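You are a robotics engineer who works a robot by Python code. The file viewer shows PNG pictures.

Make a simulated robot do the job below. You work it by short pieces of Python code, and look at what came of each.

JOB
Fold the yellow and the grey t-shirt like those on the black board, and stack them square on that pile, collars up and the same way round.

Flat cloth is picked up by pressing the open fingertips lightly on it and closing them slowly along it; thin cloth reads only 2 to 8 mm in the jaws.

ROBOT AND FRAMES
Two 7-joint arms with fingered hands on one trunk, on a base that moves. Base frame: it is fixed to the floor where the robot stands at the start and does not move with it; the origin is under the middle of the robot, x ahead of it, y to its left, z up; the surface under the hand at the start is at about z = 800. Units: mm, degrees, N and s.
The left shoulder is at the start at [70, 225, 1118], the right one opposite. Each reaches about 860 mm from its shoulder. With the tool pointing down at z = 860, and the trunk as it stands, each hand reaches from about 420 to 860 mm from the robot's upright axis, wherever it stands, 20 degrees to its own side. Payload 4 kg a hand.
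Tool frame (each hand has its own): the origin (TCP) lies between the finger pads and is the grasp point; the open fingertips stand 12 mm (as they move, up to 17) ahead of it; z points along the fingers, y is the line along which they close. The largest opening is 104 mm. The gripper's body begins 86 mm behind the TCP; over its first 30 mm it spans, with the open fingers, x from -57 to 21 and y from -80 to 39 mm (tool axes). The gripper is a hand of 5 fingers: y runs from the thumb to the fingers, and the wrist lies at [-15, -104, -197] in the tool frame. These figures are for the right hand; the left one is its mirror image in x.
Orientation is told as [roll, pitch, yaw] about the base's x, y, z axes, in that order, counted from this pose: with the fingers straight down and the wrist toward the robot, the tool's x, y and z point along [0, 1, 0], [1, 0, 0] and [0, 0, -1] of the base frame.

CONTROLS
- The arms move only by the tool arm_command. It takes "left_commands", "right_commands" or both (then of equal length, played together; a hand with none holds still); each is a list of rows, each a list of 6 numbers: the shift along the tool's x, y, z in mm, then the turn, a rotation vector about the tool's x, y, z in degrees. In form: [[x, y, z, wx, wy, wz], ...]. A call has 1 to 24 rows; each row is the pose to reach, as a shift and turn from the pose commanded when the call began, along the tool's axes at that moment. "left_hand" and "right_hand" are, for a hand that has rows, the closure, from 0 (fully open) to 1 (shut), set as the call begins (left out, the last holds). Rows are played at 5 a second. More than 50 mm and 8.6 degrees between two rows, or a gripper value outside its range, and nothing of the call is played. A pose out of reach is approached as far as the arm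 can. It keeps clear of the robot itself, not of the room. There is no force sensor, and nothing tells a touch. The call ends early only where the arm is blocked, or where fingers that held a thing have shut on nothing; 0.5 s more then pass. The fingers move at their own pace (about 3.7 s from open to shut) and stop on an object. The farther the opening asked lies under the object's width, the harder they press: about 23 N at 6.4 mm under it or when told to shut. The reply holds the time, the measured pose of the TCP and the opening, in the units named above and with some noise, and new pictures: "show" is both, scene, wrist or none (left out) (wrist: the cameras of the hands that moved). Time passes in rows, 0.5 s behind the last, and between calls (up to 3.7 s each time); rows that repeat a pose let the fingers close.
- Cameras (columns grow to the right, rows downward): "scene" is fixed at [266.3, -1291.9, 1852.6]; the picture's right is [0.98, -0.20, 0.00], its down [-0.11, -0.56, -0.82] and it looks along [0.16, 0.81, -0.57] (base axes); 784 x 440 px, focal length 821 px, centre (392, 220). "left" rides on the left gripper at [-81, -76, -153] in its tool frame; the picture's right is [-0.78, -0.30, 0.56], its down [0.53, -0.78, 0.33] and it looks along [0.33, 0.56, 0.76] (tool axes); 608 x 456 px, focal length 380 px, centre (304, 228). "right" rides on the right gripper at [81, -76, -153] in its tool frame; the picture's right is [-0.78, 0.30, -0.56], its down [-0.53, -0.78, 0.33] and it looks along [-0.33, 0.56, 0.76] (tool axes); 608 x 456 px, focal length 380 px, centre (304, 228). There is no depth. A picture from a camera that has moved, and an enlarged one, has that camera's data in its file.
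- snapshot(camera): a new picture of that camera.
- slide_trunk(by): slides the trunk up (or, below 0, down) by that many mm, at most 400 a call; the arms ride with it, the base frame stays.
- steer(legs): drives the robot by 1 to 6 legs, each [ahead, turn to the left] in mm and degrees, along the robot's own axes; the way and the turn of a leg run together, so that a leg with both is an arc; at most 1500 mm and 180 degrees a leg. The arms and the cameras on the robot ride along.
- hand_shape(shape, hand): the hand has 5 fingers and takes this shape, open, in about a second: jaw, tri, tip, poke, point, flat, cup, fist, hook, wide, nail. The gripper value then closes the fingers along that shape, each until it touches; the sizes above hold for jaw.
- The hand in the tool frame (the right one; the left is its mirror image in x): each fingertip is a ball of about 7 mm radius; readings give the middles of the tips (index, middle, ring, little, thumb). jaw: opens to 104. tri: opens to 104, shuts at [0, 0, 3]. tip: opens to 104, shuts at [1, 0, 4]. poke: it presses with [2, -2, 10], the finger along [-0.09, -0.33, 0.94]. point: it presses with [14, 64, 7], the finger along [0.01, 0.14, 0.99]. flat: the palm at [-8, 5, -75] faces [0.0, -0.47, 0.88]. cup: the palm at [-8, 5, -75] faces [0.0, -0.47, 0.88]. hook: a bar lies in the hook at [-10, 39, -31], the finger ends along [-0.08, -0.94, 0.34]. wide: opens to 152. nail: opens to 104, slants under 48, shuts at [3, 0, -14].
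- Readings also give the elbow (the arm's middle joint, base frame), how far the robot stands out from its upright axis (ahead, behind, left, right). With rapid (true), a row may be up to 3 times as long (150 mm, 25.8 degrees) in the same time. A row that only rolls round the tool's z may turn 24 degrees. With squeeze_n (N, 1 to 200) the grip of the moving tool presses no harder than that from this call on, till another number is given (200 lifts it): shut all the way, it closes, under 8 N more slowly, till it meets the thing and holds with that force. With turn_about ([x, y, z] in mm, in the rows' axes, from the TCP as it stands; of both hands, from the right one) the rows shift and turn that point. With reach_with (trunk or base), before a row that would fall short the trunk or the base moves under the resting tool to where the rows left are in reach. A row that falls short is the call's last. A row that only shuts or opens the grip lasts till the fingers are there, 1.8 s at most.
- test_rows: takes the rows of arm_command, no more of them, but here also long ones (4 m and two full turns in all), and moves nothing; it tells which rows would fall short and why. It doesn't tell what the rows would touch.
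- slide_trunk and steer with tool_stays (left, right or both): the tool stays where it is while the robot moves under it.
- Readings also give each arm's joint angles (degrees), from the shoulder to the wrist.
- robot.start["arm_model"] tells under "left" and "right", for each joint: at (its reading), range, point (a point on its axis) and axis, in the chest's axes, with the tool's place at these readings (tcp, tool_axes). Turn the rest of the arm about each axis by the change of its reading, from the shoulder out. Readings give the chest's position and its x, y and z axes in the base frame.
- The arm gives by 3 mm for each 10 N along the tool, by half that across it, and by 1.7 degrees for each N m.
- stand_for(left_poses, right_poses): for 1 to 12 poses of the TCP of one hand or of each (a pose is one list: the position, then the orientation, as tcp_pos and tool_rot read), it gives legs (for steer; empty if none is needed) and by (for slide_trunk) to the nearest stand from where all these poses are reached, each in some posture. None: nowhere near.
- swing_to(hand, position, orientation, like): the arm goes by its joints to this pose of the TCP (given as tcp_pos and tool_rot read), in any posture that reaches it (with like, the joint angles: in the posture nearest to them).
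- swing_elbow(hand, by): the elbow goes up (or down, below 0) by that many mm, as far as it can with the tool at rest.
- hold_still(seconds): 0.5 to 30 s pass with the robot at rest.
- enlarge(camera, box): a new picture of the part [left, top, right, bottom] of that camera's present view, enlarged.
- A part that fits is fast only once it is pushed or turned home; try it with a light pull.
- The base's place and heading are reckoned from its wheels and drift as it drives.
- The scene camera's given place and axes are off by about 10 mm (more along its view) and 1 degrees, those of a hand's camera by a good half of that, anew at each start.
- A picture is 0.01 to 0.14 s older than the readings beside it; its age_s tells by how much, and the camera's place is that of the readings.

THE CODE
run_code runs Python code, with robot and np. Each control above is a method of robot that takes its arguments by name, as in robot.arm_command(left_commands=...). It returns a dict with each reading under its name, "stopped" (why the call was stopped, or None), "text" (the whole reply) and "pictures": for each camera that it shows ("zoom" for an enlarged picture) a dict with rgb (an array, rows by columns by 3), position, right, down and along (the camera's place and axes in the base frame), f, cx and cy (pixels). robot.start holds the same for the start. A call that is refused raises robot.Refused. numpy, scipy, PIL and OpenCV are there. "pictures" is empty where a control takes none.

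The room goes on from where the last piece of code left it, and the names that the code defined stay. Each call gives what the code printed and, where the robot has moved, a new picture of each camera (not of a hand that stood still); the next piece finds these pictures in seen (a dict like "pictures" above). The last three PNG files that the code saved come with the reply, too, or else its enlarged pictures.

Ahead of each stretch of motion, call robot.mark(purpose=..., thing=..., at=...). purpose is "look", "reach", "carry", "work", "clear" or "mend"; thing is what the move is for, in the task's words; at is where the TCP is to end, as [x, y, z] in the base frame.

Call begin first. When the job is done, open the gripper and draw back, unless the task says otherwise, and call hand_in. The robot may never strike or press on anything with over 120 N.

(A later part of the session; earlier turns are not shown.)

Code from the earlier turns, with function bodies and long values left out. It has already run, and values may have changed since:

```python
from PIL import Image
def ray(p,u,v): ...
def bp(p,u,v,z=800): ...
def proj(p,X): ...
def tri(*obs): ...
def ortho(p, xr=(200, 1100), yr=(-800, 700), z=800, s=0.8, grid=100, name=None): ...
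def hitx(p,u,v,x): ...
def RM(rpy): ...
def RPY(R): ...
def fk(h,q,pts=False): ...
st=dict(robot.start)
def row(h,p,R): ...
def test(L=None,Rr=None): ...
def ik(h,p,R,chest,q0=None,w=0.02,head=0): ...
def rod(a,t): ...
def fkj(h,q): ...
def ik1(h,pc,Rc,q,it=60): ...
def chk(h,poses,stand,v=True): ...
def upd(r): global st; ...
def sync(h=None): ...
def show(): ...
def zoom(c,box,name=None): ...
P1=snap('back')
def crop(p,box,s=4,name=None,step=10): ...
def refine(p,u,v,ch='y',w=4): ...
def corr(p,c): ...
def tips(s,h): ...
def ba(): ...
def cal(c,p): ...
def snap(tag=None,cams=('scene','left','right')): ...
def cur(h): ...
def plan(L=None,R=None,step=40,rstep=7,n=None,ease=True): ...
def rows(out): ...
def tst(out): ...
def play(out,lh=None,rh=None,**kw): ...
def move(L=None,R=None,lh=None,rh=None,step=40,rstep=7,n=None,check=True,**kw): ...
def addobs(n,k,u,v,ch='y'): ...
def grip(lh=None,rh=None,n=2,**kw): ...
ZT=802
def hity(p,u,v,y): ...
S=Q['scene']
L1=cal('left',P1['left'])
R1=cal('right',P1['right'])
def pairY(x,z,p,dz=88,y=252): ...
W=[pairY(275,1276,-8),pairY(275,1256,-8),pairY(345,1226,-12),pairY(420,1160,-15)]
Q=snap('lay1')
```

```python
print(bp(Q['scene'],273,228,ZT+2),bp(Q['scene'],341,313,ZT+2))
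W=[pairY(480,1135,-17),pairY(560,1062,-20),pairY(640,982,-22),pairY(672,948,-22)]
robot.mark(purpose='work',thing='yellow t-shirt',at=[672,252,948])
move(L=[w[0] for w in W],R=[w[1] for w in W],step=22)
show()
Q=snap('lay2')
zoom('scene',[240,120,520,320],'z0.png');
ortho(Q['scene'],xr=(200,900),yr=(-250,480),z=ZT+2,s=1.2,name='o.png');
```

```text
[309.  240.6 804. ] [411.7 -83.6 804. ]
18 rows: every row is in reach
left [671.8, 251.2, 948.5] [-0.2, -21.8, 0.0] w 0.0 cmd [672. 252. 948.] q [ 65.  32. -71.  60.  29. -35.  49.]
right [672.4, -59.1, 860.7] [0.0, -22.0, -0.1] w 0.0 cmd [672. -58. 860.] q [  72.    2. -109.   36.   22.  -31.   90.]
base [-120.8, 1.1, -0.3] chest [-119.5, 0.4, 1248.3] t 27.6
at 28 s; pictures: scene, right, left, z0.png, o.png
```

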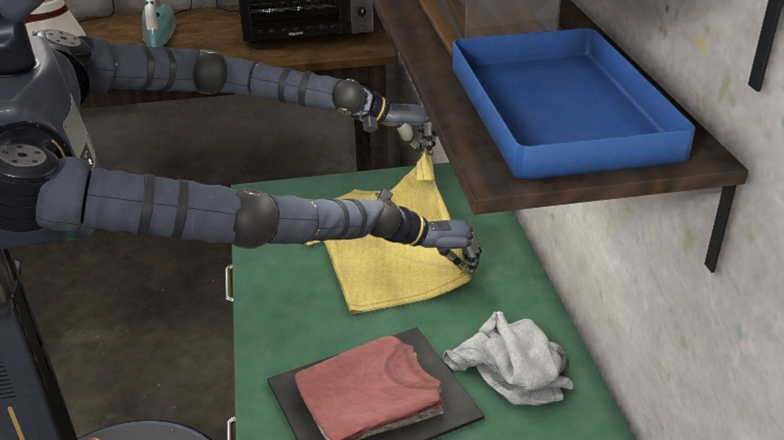

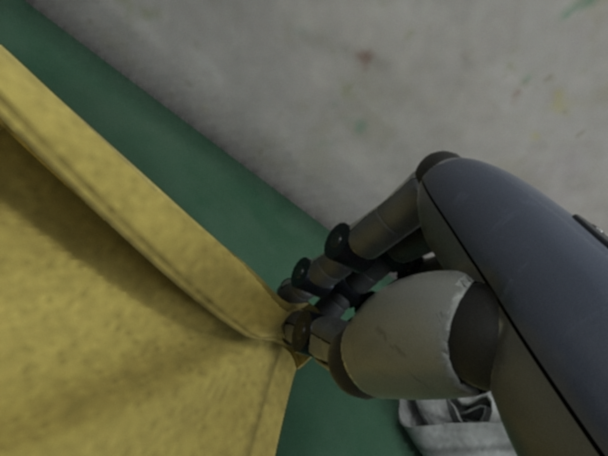

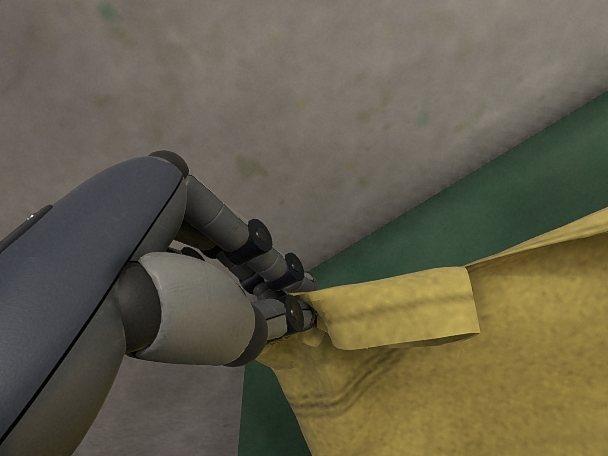

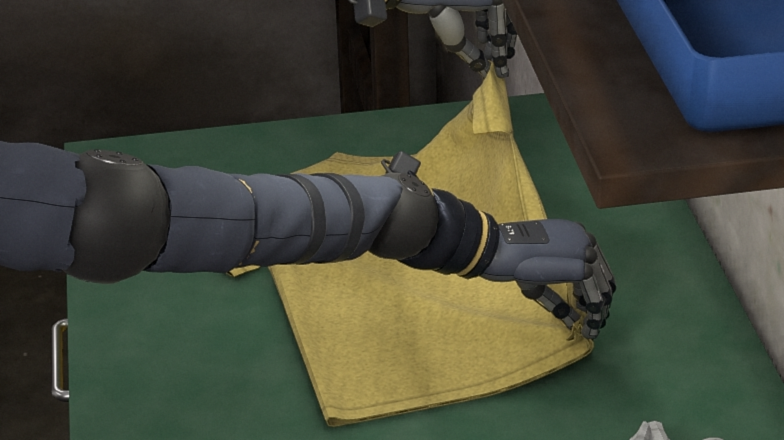

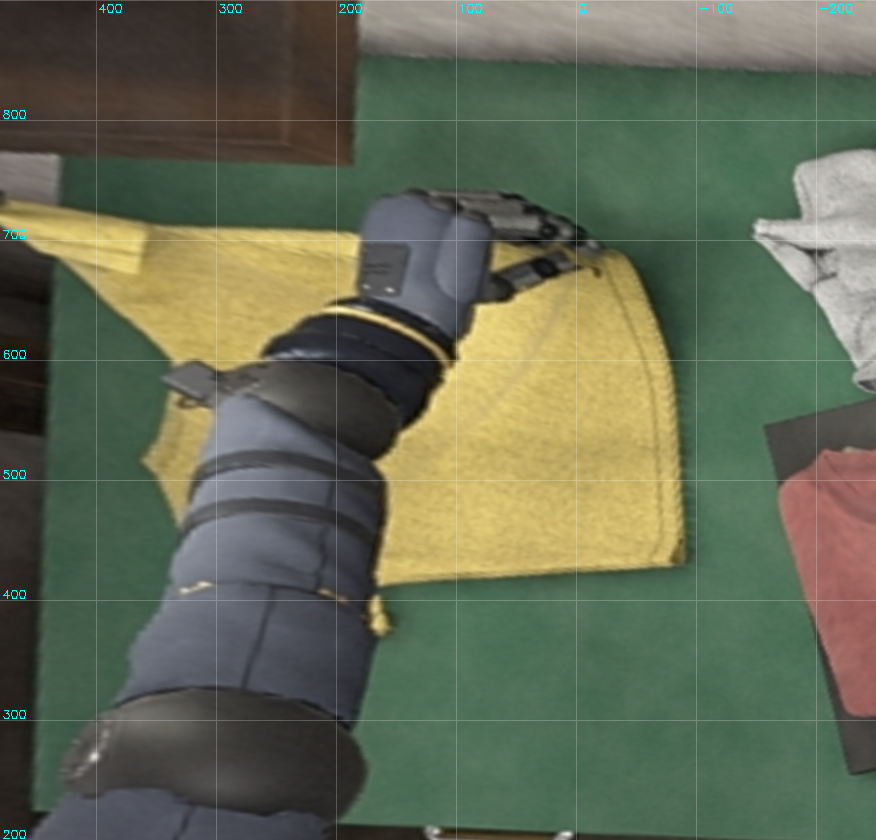

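```python
robot.mark(purpose='work',thing='yellow t-shirt',at=[566,250,824])
move(L=[[680,252,906,0,-22,0],[640,252,900,0,-18,0],[600,251,873,0,-14,0],[575,250,842,0,-10,0],[566,250,824,0,-8,0]],
     R=[[682,-58,836,0,-25,0],[676,-58,831,0,-24,0],[669,-58,828,0,-23,0],[665,-58,827,0,-23,0],[662,-58,826,0,-23,0]],step=16)
show()
Q=snap('fold1')
zoom('scene',[240,120,520,320],'z0.png');
ortho(Q['scene'],xr=(200,900),yr=(-250,480),z=ZT+4,s=1.2,name='o.png');
```

```text
14 rows: every row is in reach
left [566.2, 249.4, 825.3] [0.1, -8.2, 0.1] w 0.0 cmd [566. 250. 824.] q [ 54.  38. -74.  72.  29. -41.  54.]
right [662.6, -59.1, 827.5] [0.1, -23.3, 0.0] w 0.0 cmd [662. -58. 826.] q [ 64.   2. -97.  32.   8. -30.  90.]
base [-120.8, 1.1, -0.3] chest [-119.6, 0.3, 1248.1] t 30.8
at 31 s; pictures: scene, right, left, z0.png, o.png
```

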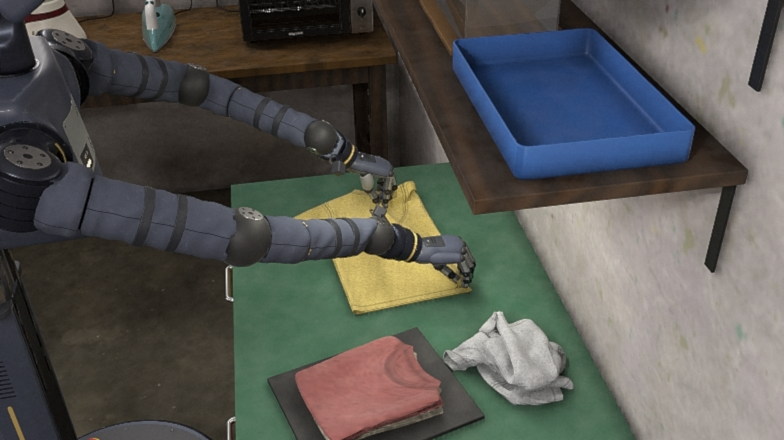

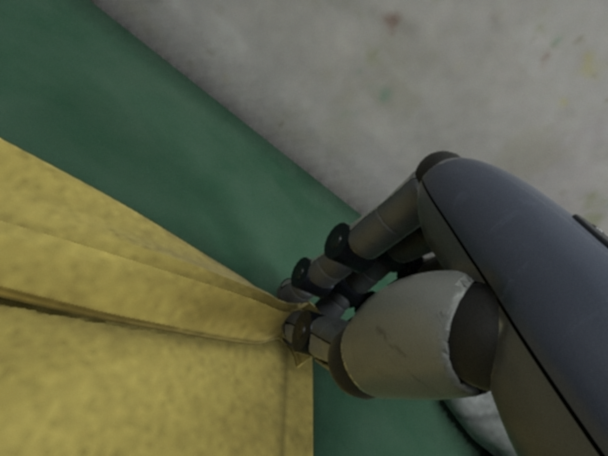

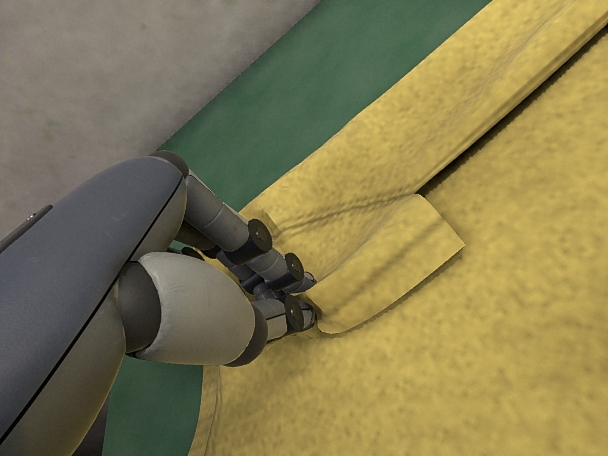

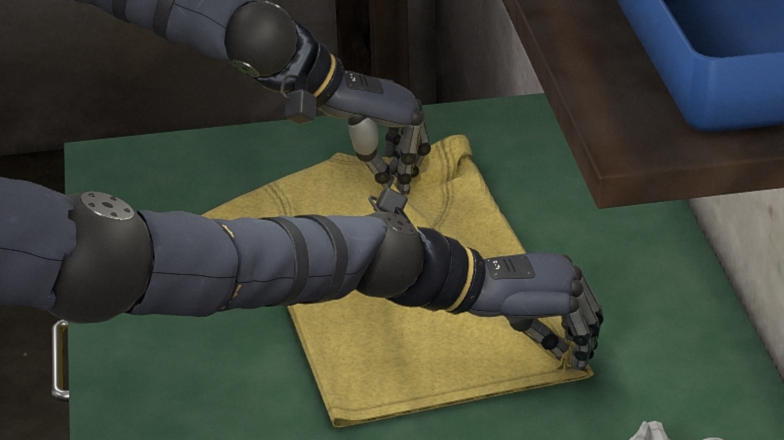

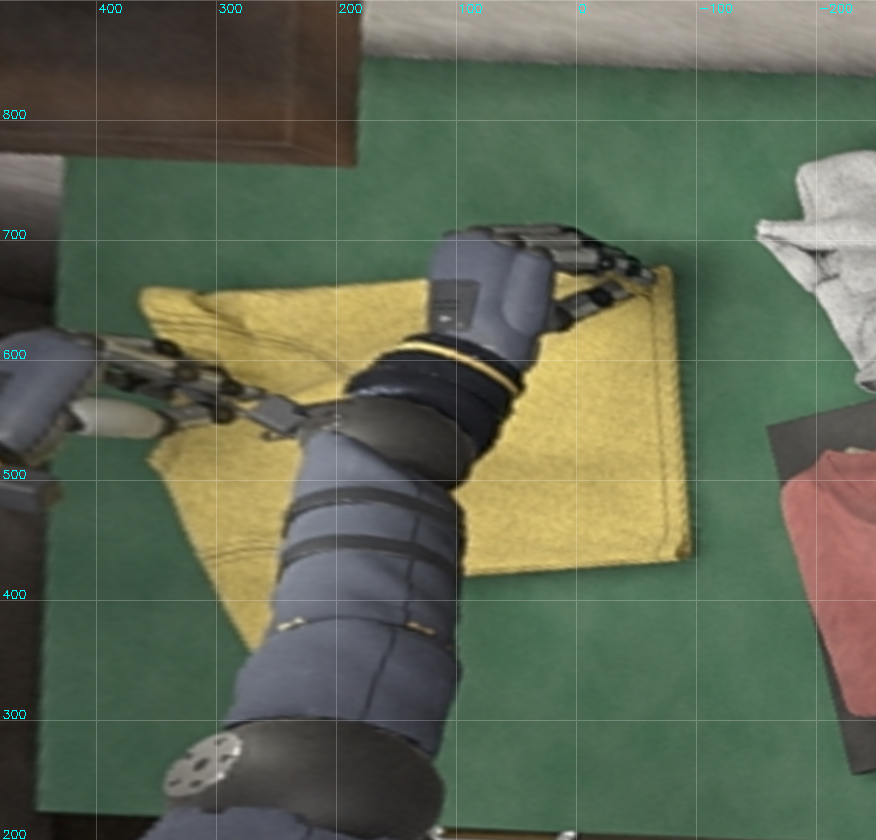

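```python
robot.mark(purpose='clear',thing='yellow t-shirt',at=[540,250,900])
o={'left':np.array([[566,250,824,0,-8,0]]*3+[[564,250,826,0,-7,0],[562,250,829,0,-6,0],[560,250,833,0,-5,0],[558,250,840,0,-4,0],[553,250,860,0,-3,0],[540,250,890,0,-2,0],[520,250,905,0,0,0]],float),
   'right':np.array([[662,-58,826,0,-23,0],[661,-58,827,0,-23,0],[659,-58,828,0,-23,0],[657,-58,830,0,-22,0],[655,-58,833,0,-22,0],[653,-58,838,0,-21,0],[650,-58,848,0,-20,0],[640,-60,870,0,-17,0],[615,-65,895,0,-13,0],[580,-70,905,0,-9,0]],float)}
if tst(o): play(o,0.55,0.55)
show()
Q=snap('rel1')
zoom('scene',[240,120,520,320],'z0.png');
ortho(Q['scene'],xr=(200,900),yr=(-250,480),z=ZT+4,s=1.2,name='o.png');
```

```text
10 rows: every row is in reach
left [520.5, 250.0, 905.8] [-0.1, -0.2, -0.1] w 47.3 cmd [520. 250. 905.] q [ 62.  46. -74.  88.  44. -58.  50.]
right [580.5, -70.6, 905.6] [-0.1, -9.3, -0.1] w 46.8 cmd [580. -70. 905.] q [ 75.  20. -96.  72.  33. -55.  75.]
base [-120.8, 1.1, -0.3] chest [-119.0, 0.5, 1247.4] t 34.2
at 34 s; pictures: scene, right, left, z0.png, o.png
```

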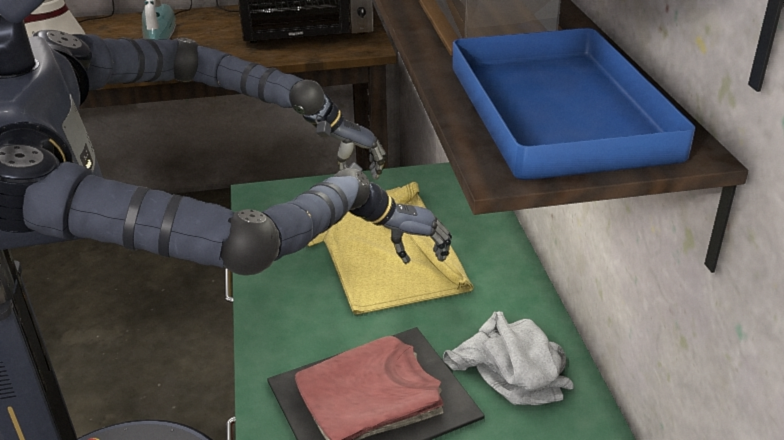

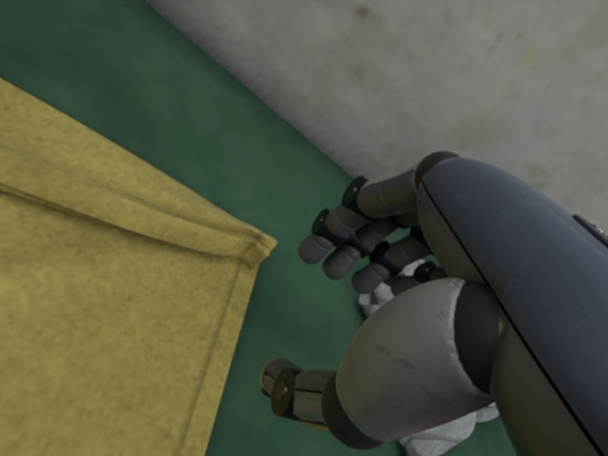

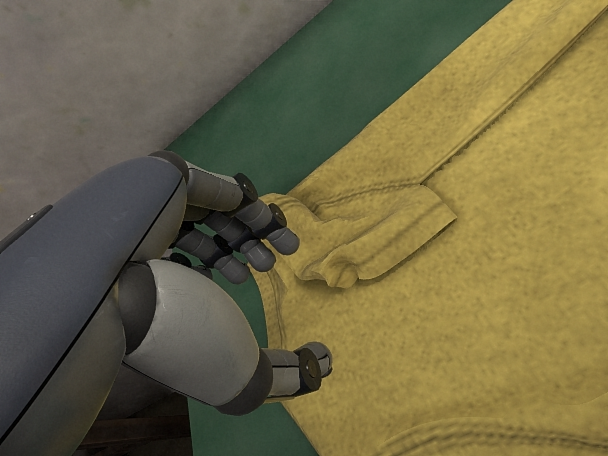

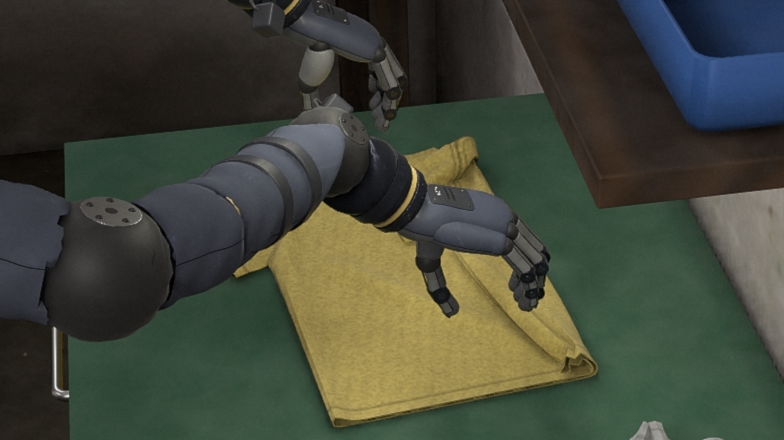

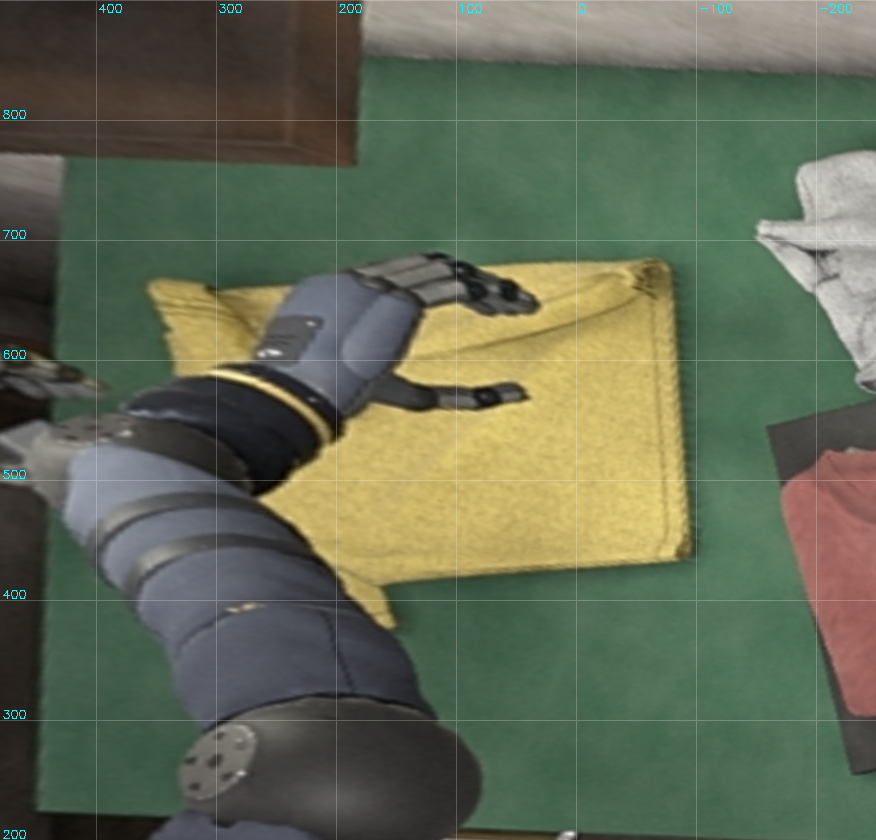

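```python
za=zoom('scene',[420,255,490,305],'z0.png');zb=zoom('right',[170,190,310,295],'z1.png');zc=zoom('left',[250,160,470,325],'z2.png')
```

```text
at 34 s; pictures: z0.png, z1.png, z2.png
```

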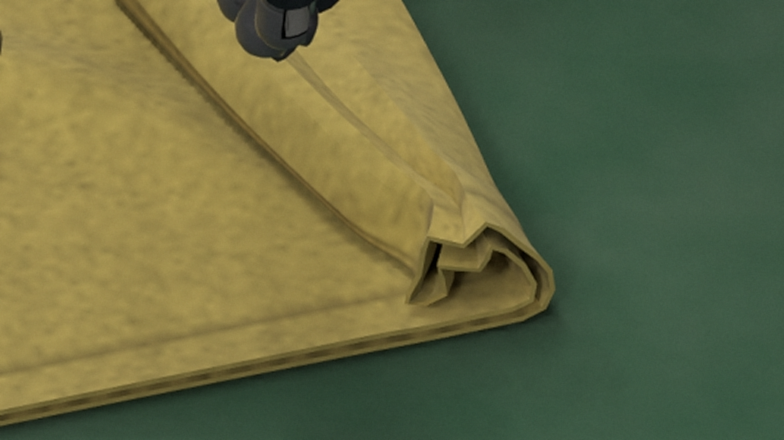

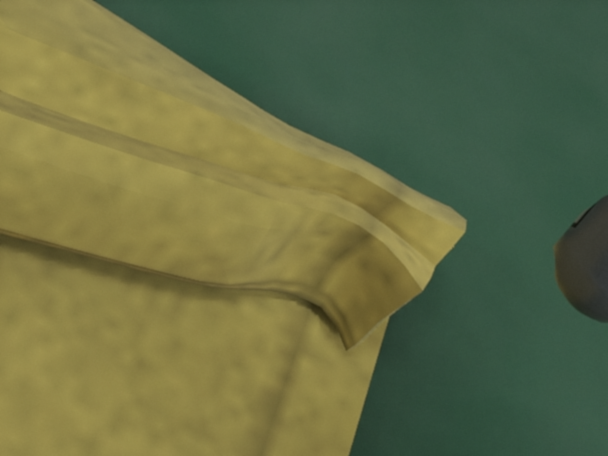

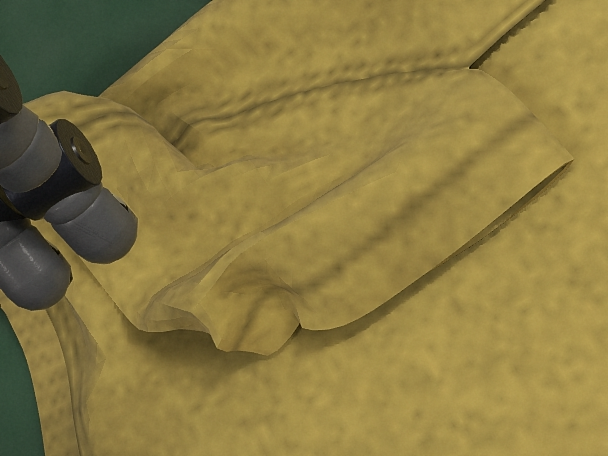

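```python
zd=zoom('scene',[365,170,445,215],'z0.png')
a=ortho(cal('left',zc),xr=(480,720),yr=(120,400),z=ZT+8,s=2.5,grid=20)
b=ortho(cal('right',zb),xr=(540,780),yr=(-140,140),z=ZT+8,s=2.5,grid=20)
Image.fromarray(np.hstack([a,b])).save('o.png')
a=ortho(Q['left'],xr=(380,760),yr=(-140,400),z=ZT+6,s=1.3,grid=50)
b=ortho(Q['right'],xr=(380,760),yr=(-140,400),z=ZT+6,s=1.3,grid=50)
Image.fromarray(np.hstack([a,b])).save('o2.png')
A,B=cal('scene',za),cal('right',zb)
print('edge',tri((A,410,303),(B,347,349)),'peak2',tri((A,429,237),(B,422,290)),'peak1',tri((A,486,223),(B,435,268)),'fold',tri((A,553,278),(B,466,222)))
```

```text
edge (array([649.2, -73.7, 810.3]), [0.0, 0.0]) peak2 (array([653., -75., 830.]), [0.2, 0.2]) peak1 (array([663.3, -76. , 829.7]), [3.5, 3.5]) fold (array([680.2, -82.9, 819.3]), [0.2, 0.2])
at 34 s; pictures: z0.png, o.png, o2.png
```

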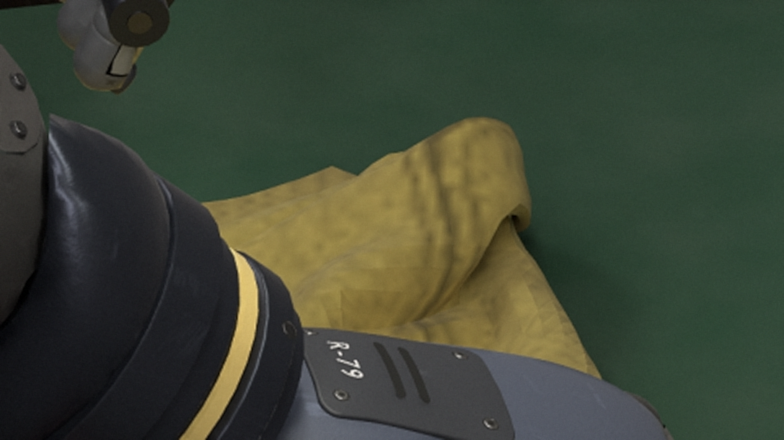

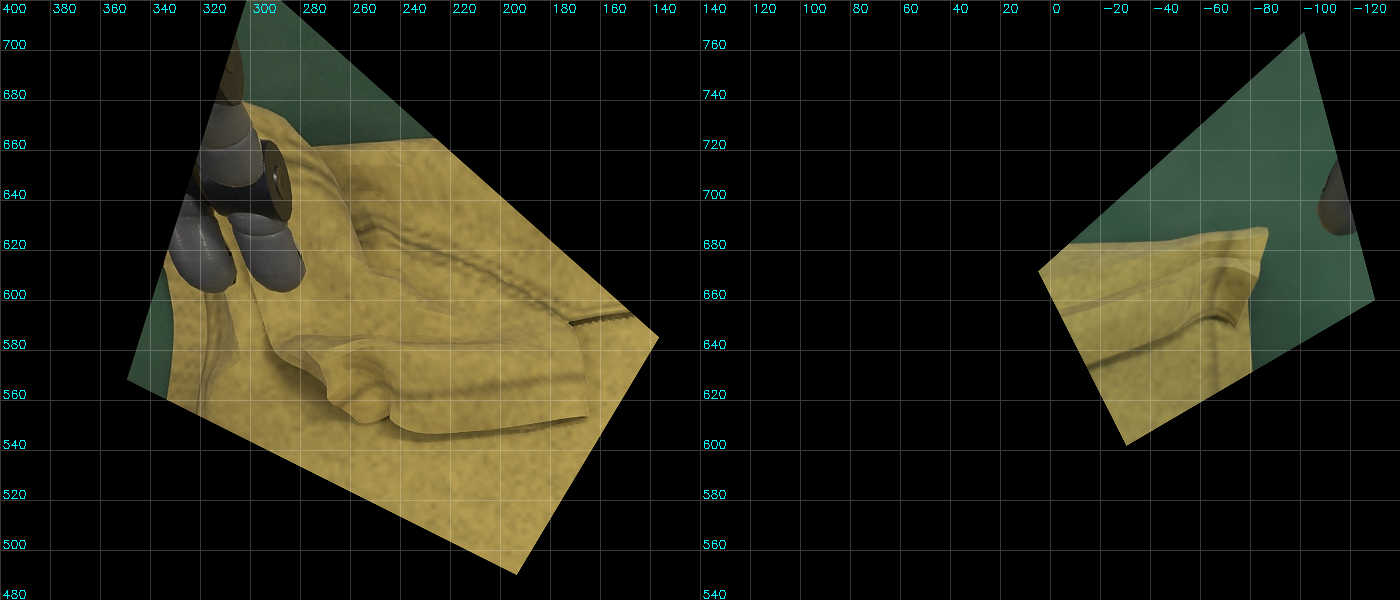

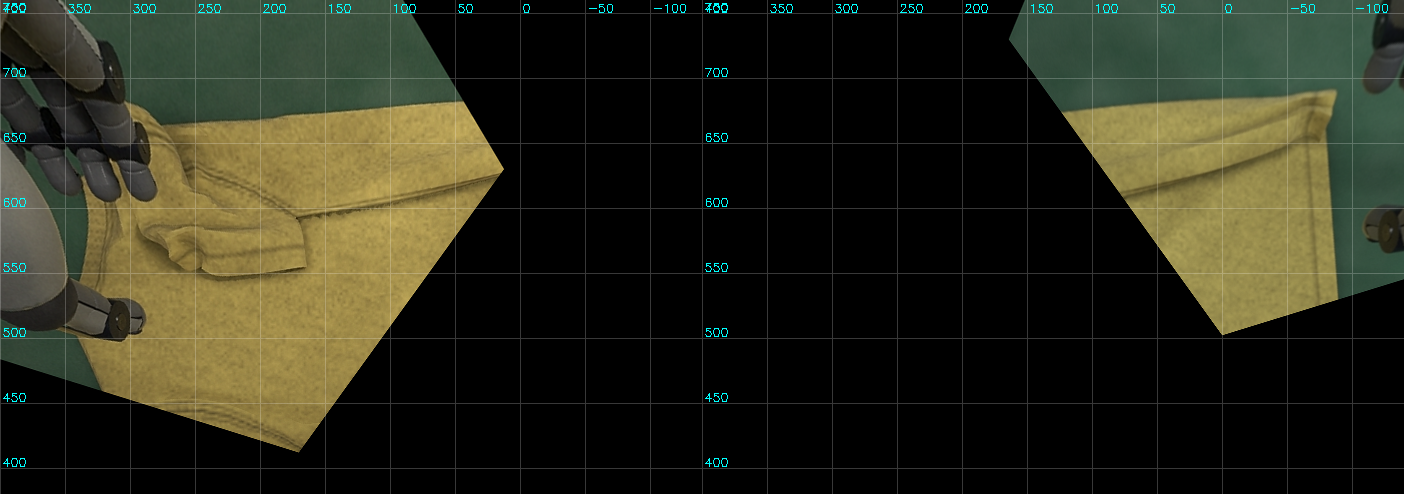

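```python
robot.mark(purpose='mend',thing='yellow t-shirt',at=[595,254,835])
upd(robot.steer(legs=[[90,0]]));sync()
move(L=[[596,254,850,0,0,0]],R=[[662,-28,850,0,0,0]],lh=0.42,rh=0.84,step=20)
show()
Q=snap('sm0')
a=ortho(Q['left'],xr=(480,720),yr=(120,400),z=ZT+8,s=2.5,grid=20)
b=ortho(Q['right'],xr=(540,780),yr=(-140,140),z=ZT+8,s=2.5,grid=20)
Image.fromarray(np.hstack([a,b])).save('o.png')
print(st['left_fingertips'],st['right_fingertips'])
```

```text
6 rows: every row is in reach
left [595.3, 254.4, 850.4] [0.0, 0.0, -0.1] w 59.7 cmd [596. 254. 850.] q [ 56.  46. -75.  87.  38. -52.  52.]
right [661.6, -27.5, 850.6] [-0.2, 0.0, 0.0] w 16.8 cmd [662. -28. 850.] q [ 71.   9. -94.  57.  43. -54.  66.]
base [-29.7, -1.0, -0.3] chest [-28.0, 0.3, 1247.4] t 37.6
[[-4.8, 37.2, 4.1], [10.8, 37.1, 4.5], [27.0, 38.6, -0.3], [41.6, 40.1, -11.5], [-0.1, -37.7, 2.5]] [[6.0, 15.1, 4.2], [-11.0, 15.9, 4.7], [-27.5, 15.5, -0.1], [-42.0, 18.2, -12.5], [-0.2, -15.2, 3.7]]
at 38 s; pictures: scene, right, left, o.png
```

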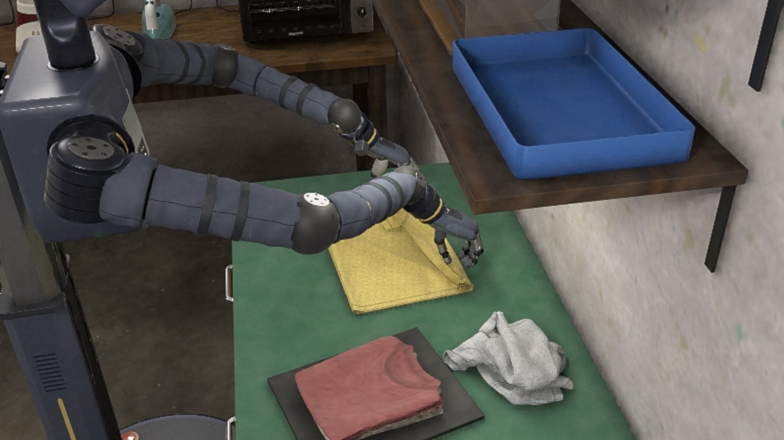

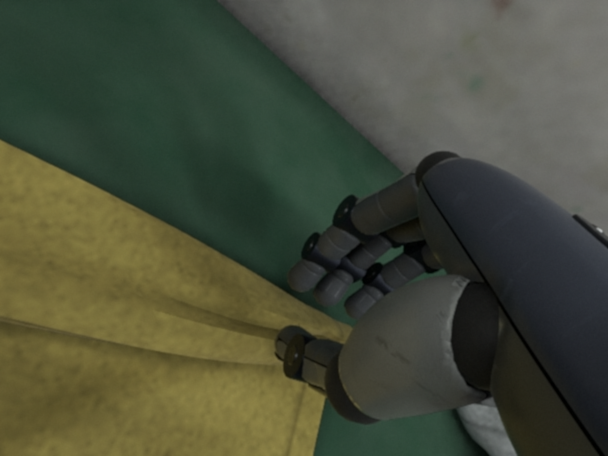

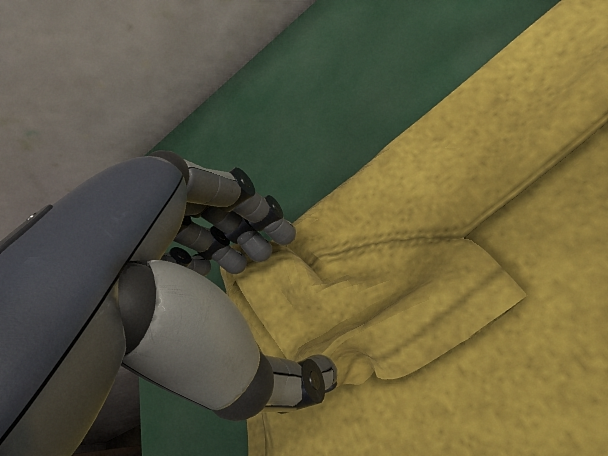

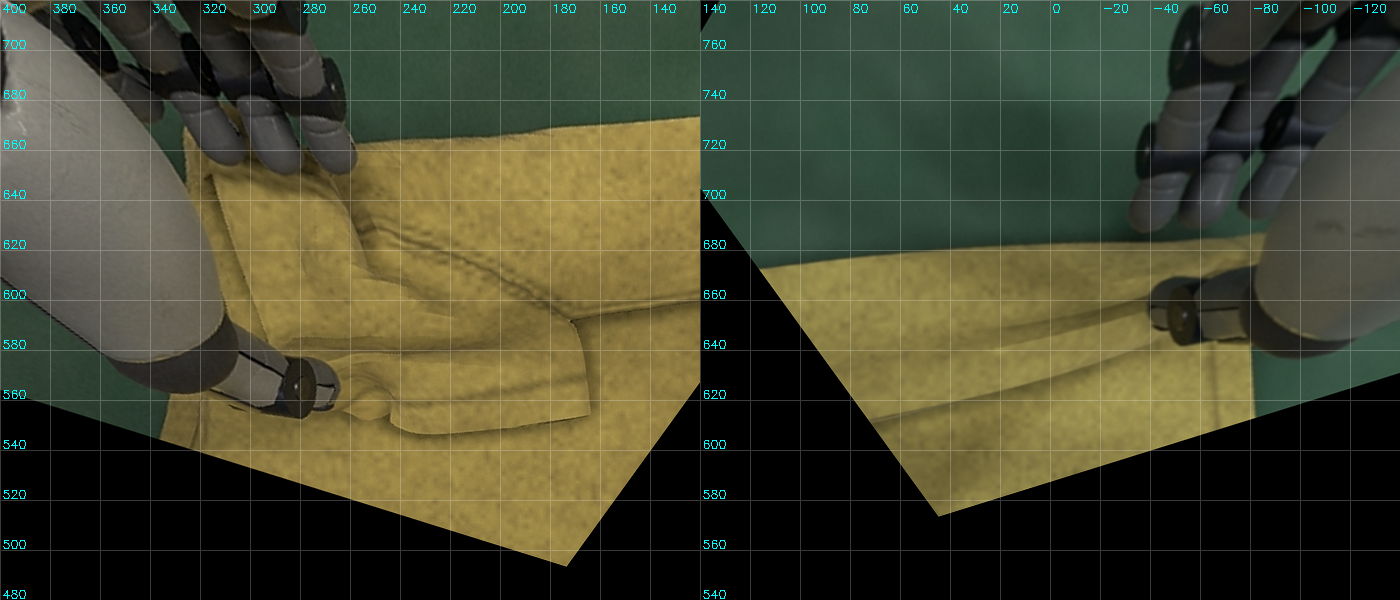

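```python
robot.mark(purpose='mend',thing='yellow t-shirt',at=[573,250,814])
move(L=[[595,251,814,0,0,0]],R=[[661,-28,814,0,0,0]],step=12,check=False)
print(st['left_tcp_pos'],st['right_tcp_pos'])
zoom('left',[200,180,500,405],'z0.png');zoom('right',[160,200,400,380],'z1.png');
```

```text
[594.8, 251.4, 816.3] [660.1, -27.4, 816.0]
at 39 s; pictures: scene, right, left, z0.png, z1.png
```

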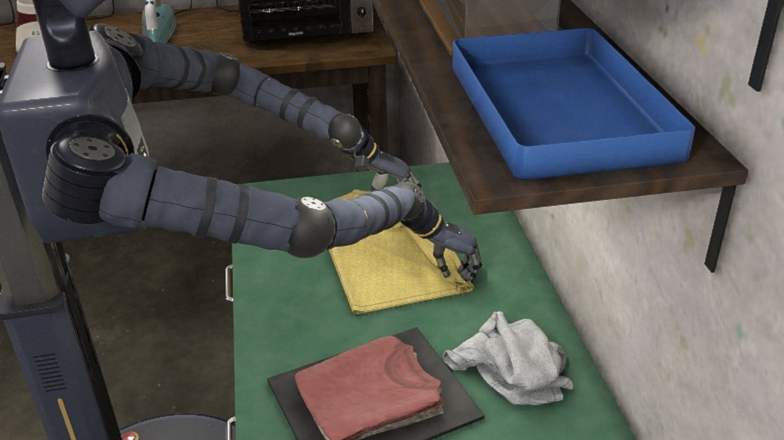

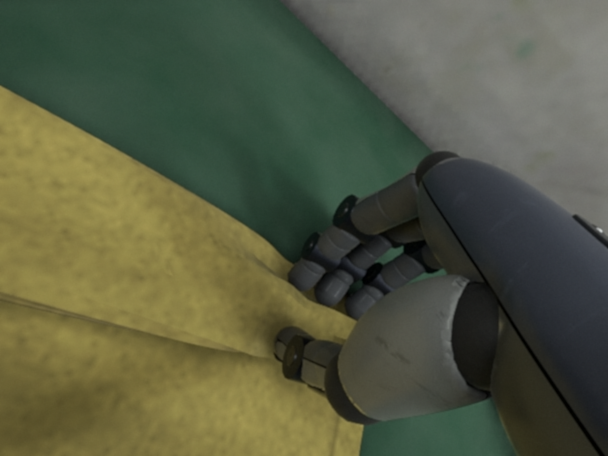

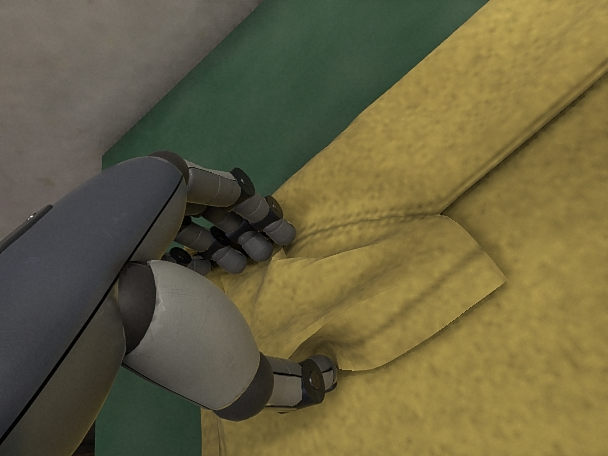

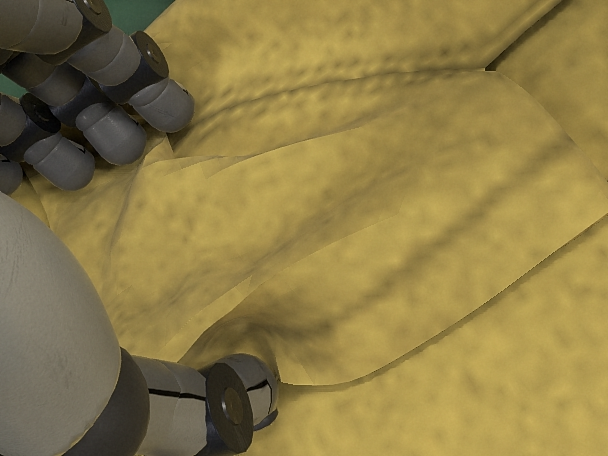

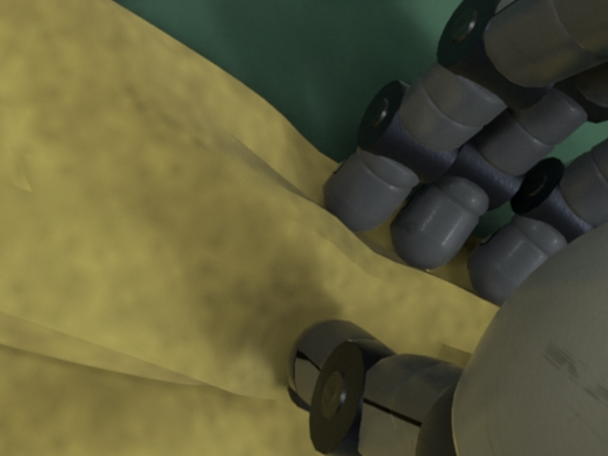

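```python
Lr=[[595-min(20,2.8*(i+1)),251,814,0,0,0] for i in range(9)]+[[575,251,824,0,0,0],[570,251,850,0,0,0],[550,251,880,0,0,0],[525,251,895,0,0,0]]
Rr=[[661-min(16,2.8*(i+1)),-28,814,0,0,0] for i in range(9)]+[[645,-28,824,0,0,0],[640,-30,850,0,0,0],[615,-40,880,0,0,0],[580,-50,895,0,0,0]]
play({'left':np.array(Lr,float),'right':np.array(Rr,float)},0.04,0.52)
show()
Q=snap('sm1')
a=ortho(Q['left'],xr=(380,760),yr=(-140,400),z=ZT+6,s=1.3,grid=50)
b=ortho(Q['right'],xr=(380,760),yr=(-140,400),z=ZT+6,s=1.3,grid=50)
Image.fromarray(np.hstack([a,b])).save('o2.png')
zoom('scene',[400,240,500,310],'z0.png');zoom('left',[220,140,500,350],'z1.png');
```

```text
left [524.2, 251.1, 895.9] [0.0, 0.0, -0.1] w 96.2 cmd [525. 251. 895.] q [ 55.  56. -74. 108.  36. -61.  60.]
right [579.4, -49.8, 895.1] [-0.2, 0.1, 0.0] w 49.1 cmd [580. -50. 895.] q [ 75.  23. -96.  88.  39. -67.  79.]
base [-29.7, -1.0, -0.3] chest [-27.7, 0.1, 1247.5] t 43.1
at 43 s; pictures: scene, right, left, o2.png, z0.png, z1.png
```

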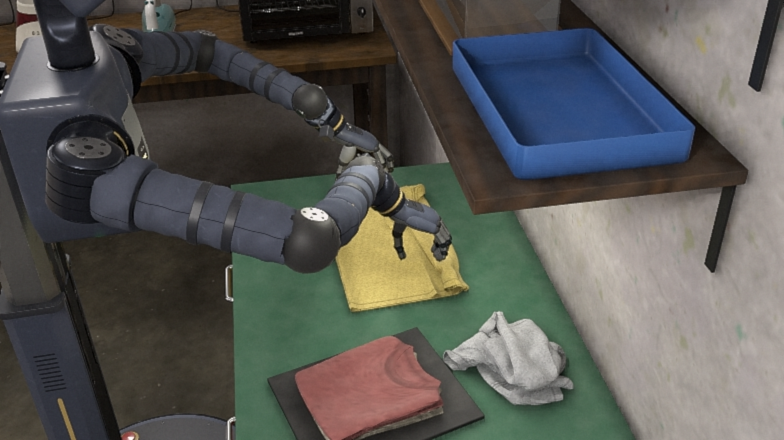

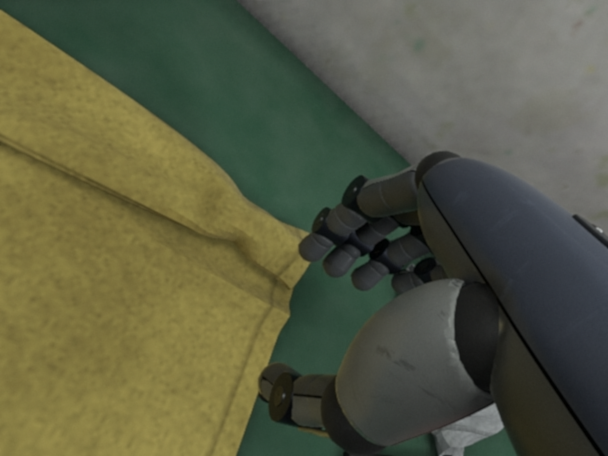

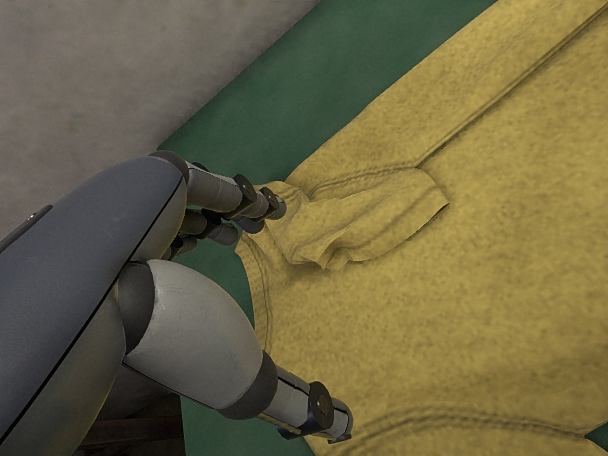

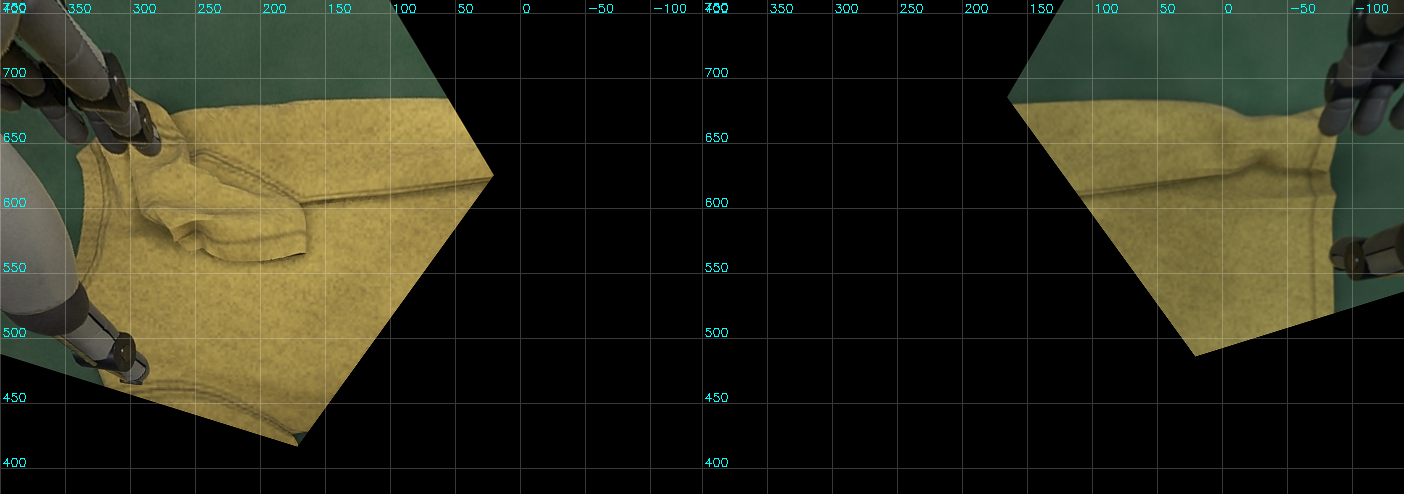

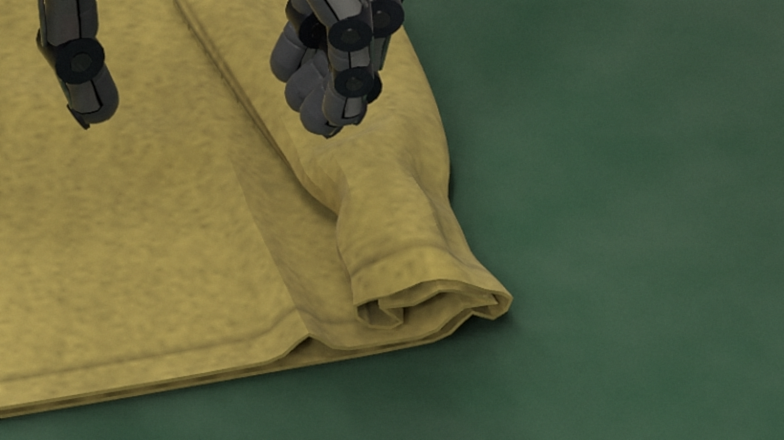

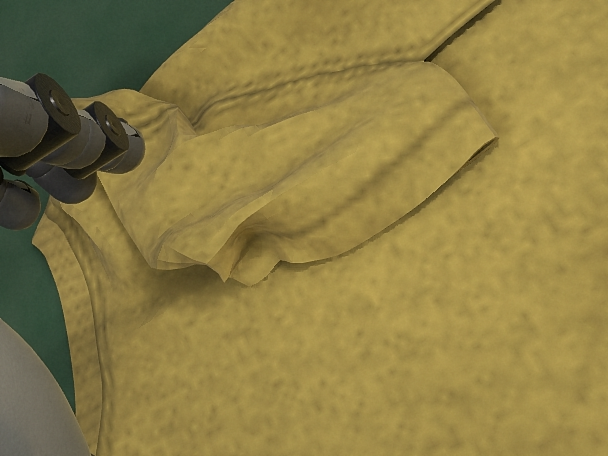

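```python
zA=cal('left',zoom('left',[250,190,400,303]))
robot.mark(purpose='mend',thing='yellow t-shirt',at=[572,256,850])
move(L=[[572,256,852,0,0,0]],R=[[436,-72,850,0,0,0]],lh=0.75,rh=0.66,step=25)
show()
Q=snap('sl0')
zB=cal('left',zoom('left',[250,250,430,385]))
Image.fromarray(np.hstack([zA['rgb'],zB['rgb']])).save('z1.png')
zS=cal('scene',zoom('scene',[350,165,450,225],'z0.png'))
ortho(Q['scene'],xr=(200,900),yr=(-250,480),z=ZT+4,s=1.2,name='o.png');
```

```text
9 rows: every row is in reach
left [571.3, 255.7, 853.3] [0.0, 0.0, -0.2] w 25.8 cmd [572. 256. 852.] q [ 54.  49. -75.  93.  36. -54.  55.]
right [435.3, -72.1, 849.6] [-0.1, -0.1, -0.1] w 36.7 cmd [436. -72. 850.] q [  66.   32. -102.  115.   22.  -79.   97.]
base [-29.7, -1.0, -0.3] chest [-28.1, -0.1, 1247.3] t 45.3
at 45 s; pictures: scene, right, left, z1.png, z0.png, o.png
```

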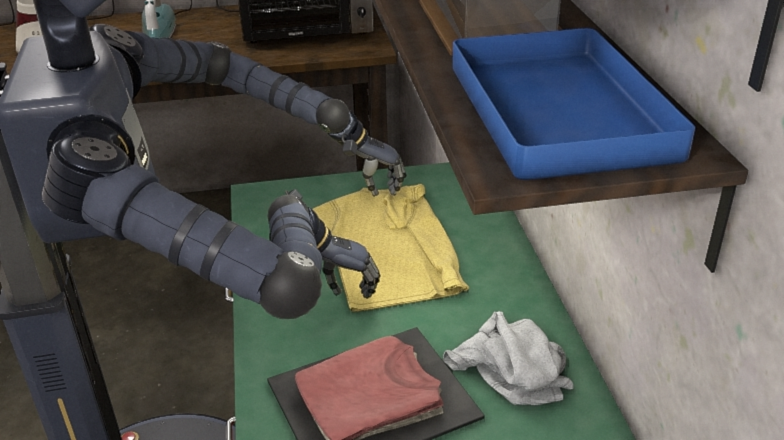

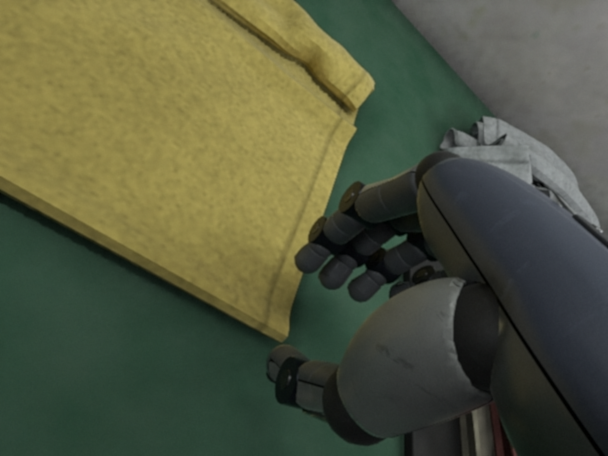

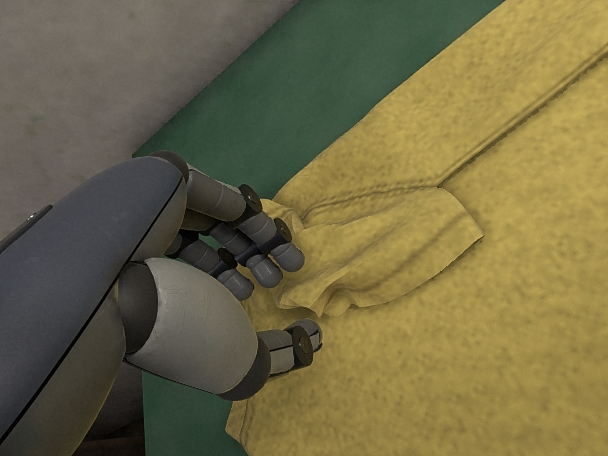

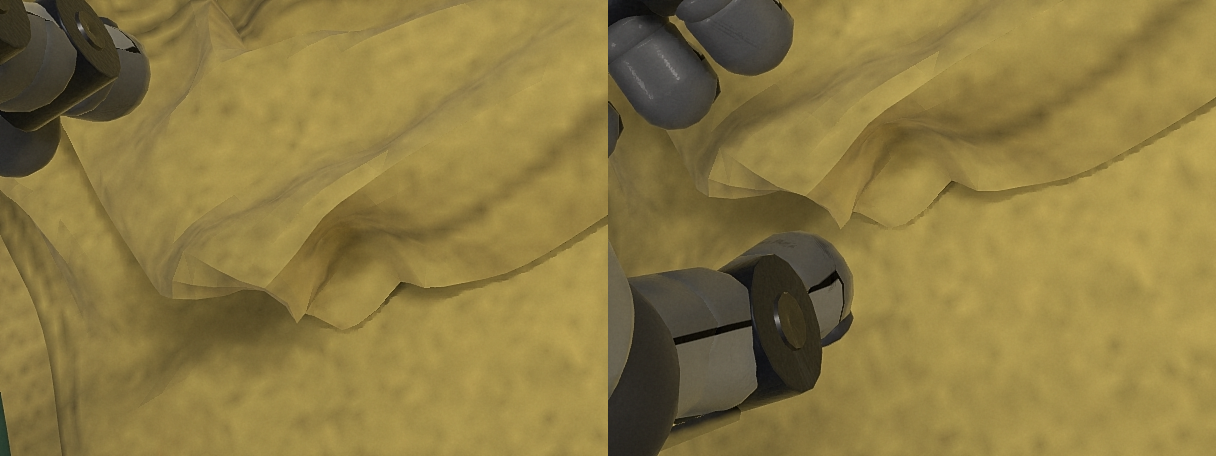

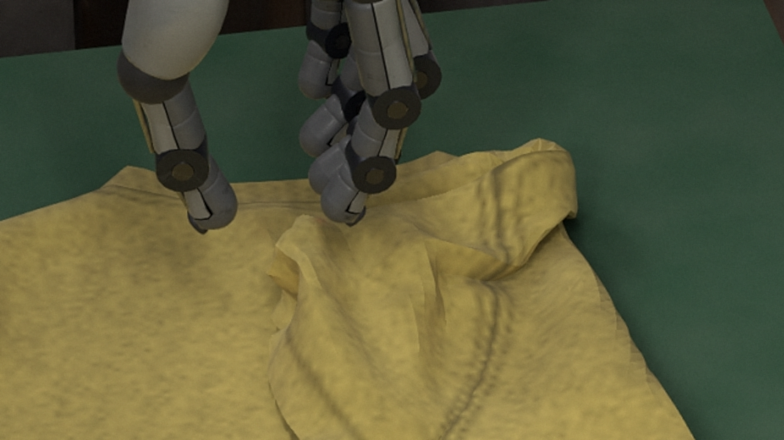

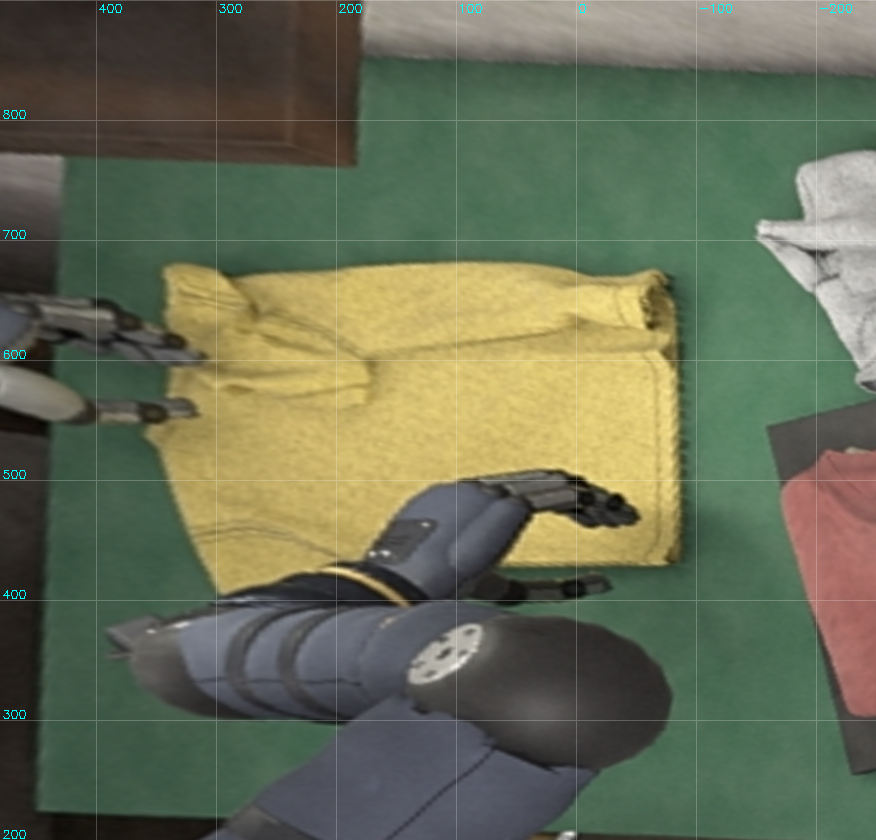

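```python
print('tip',tri((zA,299,322),(zB,234,227)),tri((zA,299,322),(zB,234,227),(zS,268,272)))
print('e2',tri((zA,170,297),(zB,99,196)))
print('e3',tri((zA,400,283),(zB,343,181)))
print('cup',tri((zA,345,329),(zB,290,228)))
print('ridge',tri((zA,263,289),(zB,198,194)))
print(proj(zS,tips(st,'left')))
```

```text
tip (array([567.9, 261.4, 818.6]), [0.0, 0.0]) (array([566.7, 260.2, 821.2]), [0.2, 0.2, 0.1])
e2 (array([581.8, 279.5, 827.5]), [0.1, 0.1])
e3 (array([570.4, 245.2, 805.6]), [0.1, 0.1])
cup (array([568.1, 258.2, 805.7]), [0.5, 0.5])
ridge (array([573.1, 262. , 826.2]), [0.2, 0.2])
[[351.3 206.4]
 [335.6 178.5]
 [325.5 137.1]
 [324.1  80.8]
 [221.3 206.9]]
at 45 s; pictures: none, as the robot has not moved
```

```python
robot.mark(purpose='mend',thing='yellow t-shirt sleeve',at=[530,245,826])
move(L=[[571,258,818,0,0,0]],step=15,check=False)
grip(lh=1,squeeze_n=10)
print(st['left_width'],st['left_tcp_pos'])
zoom('left',[230,220,430,370],'z1.png')
move(L=[[562,255,826,0,0,0],[533,246,826,0,0,0]],step=8,check=False)
show()
zoom('scene',[330,165,450,235],'z0.png');
```

```text
0.0 [570.7, 258.1, 819.2]
left [532.3, 246.7, 826.6] [0.0, -0.1, -0.1] w 0.0 cmd [533. 246. 826.] q [ 49.  52. -76.  99.  29. -54.  62.]
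right [435.4, -71.9, 850.4] [-0.1, 0.0, 0.0] w 36.7 cmd [436. -72. 850.] q [  66.   32. -102.  115.   23.  -79.   96.]
base [-29.7, -1.0, -0.3] chest [-28.2, -0.1, 1246.4] t 51.2
at 51 s; pictures: scene, left, z1.png, z0.png
```

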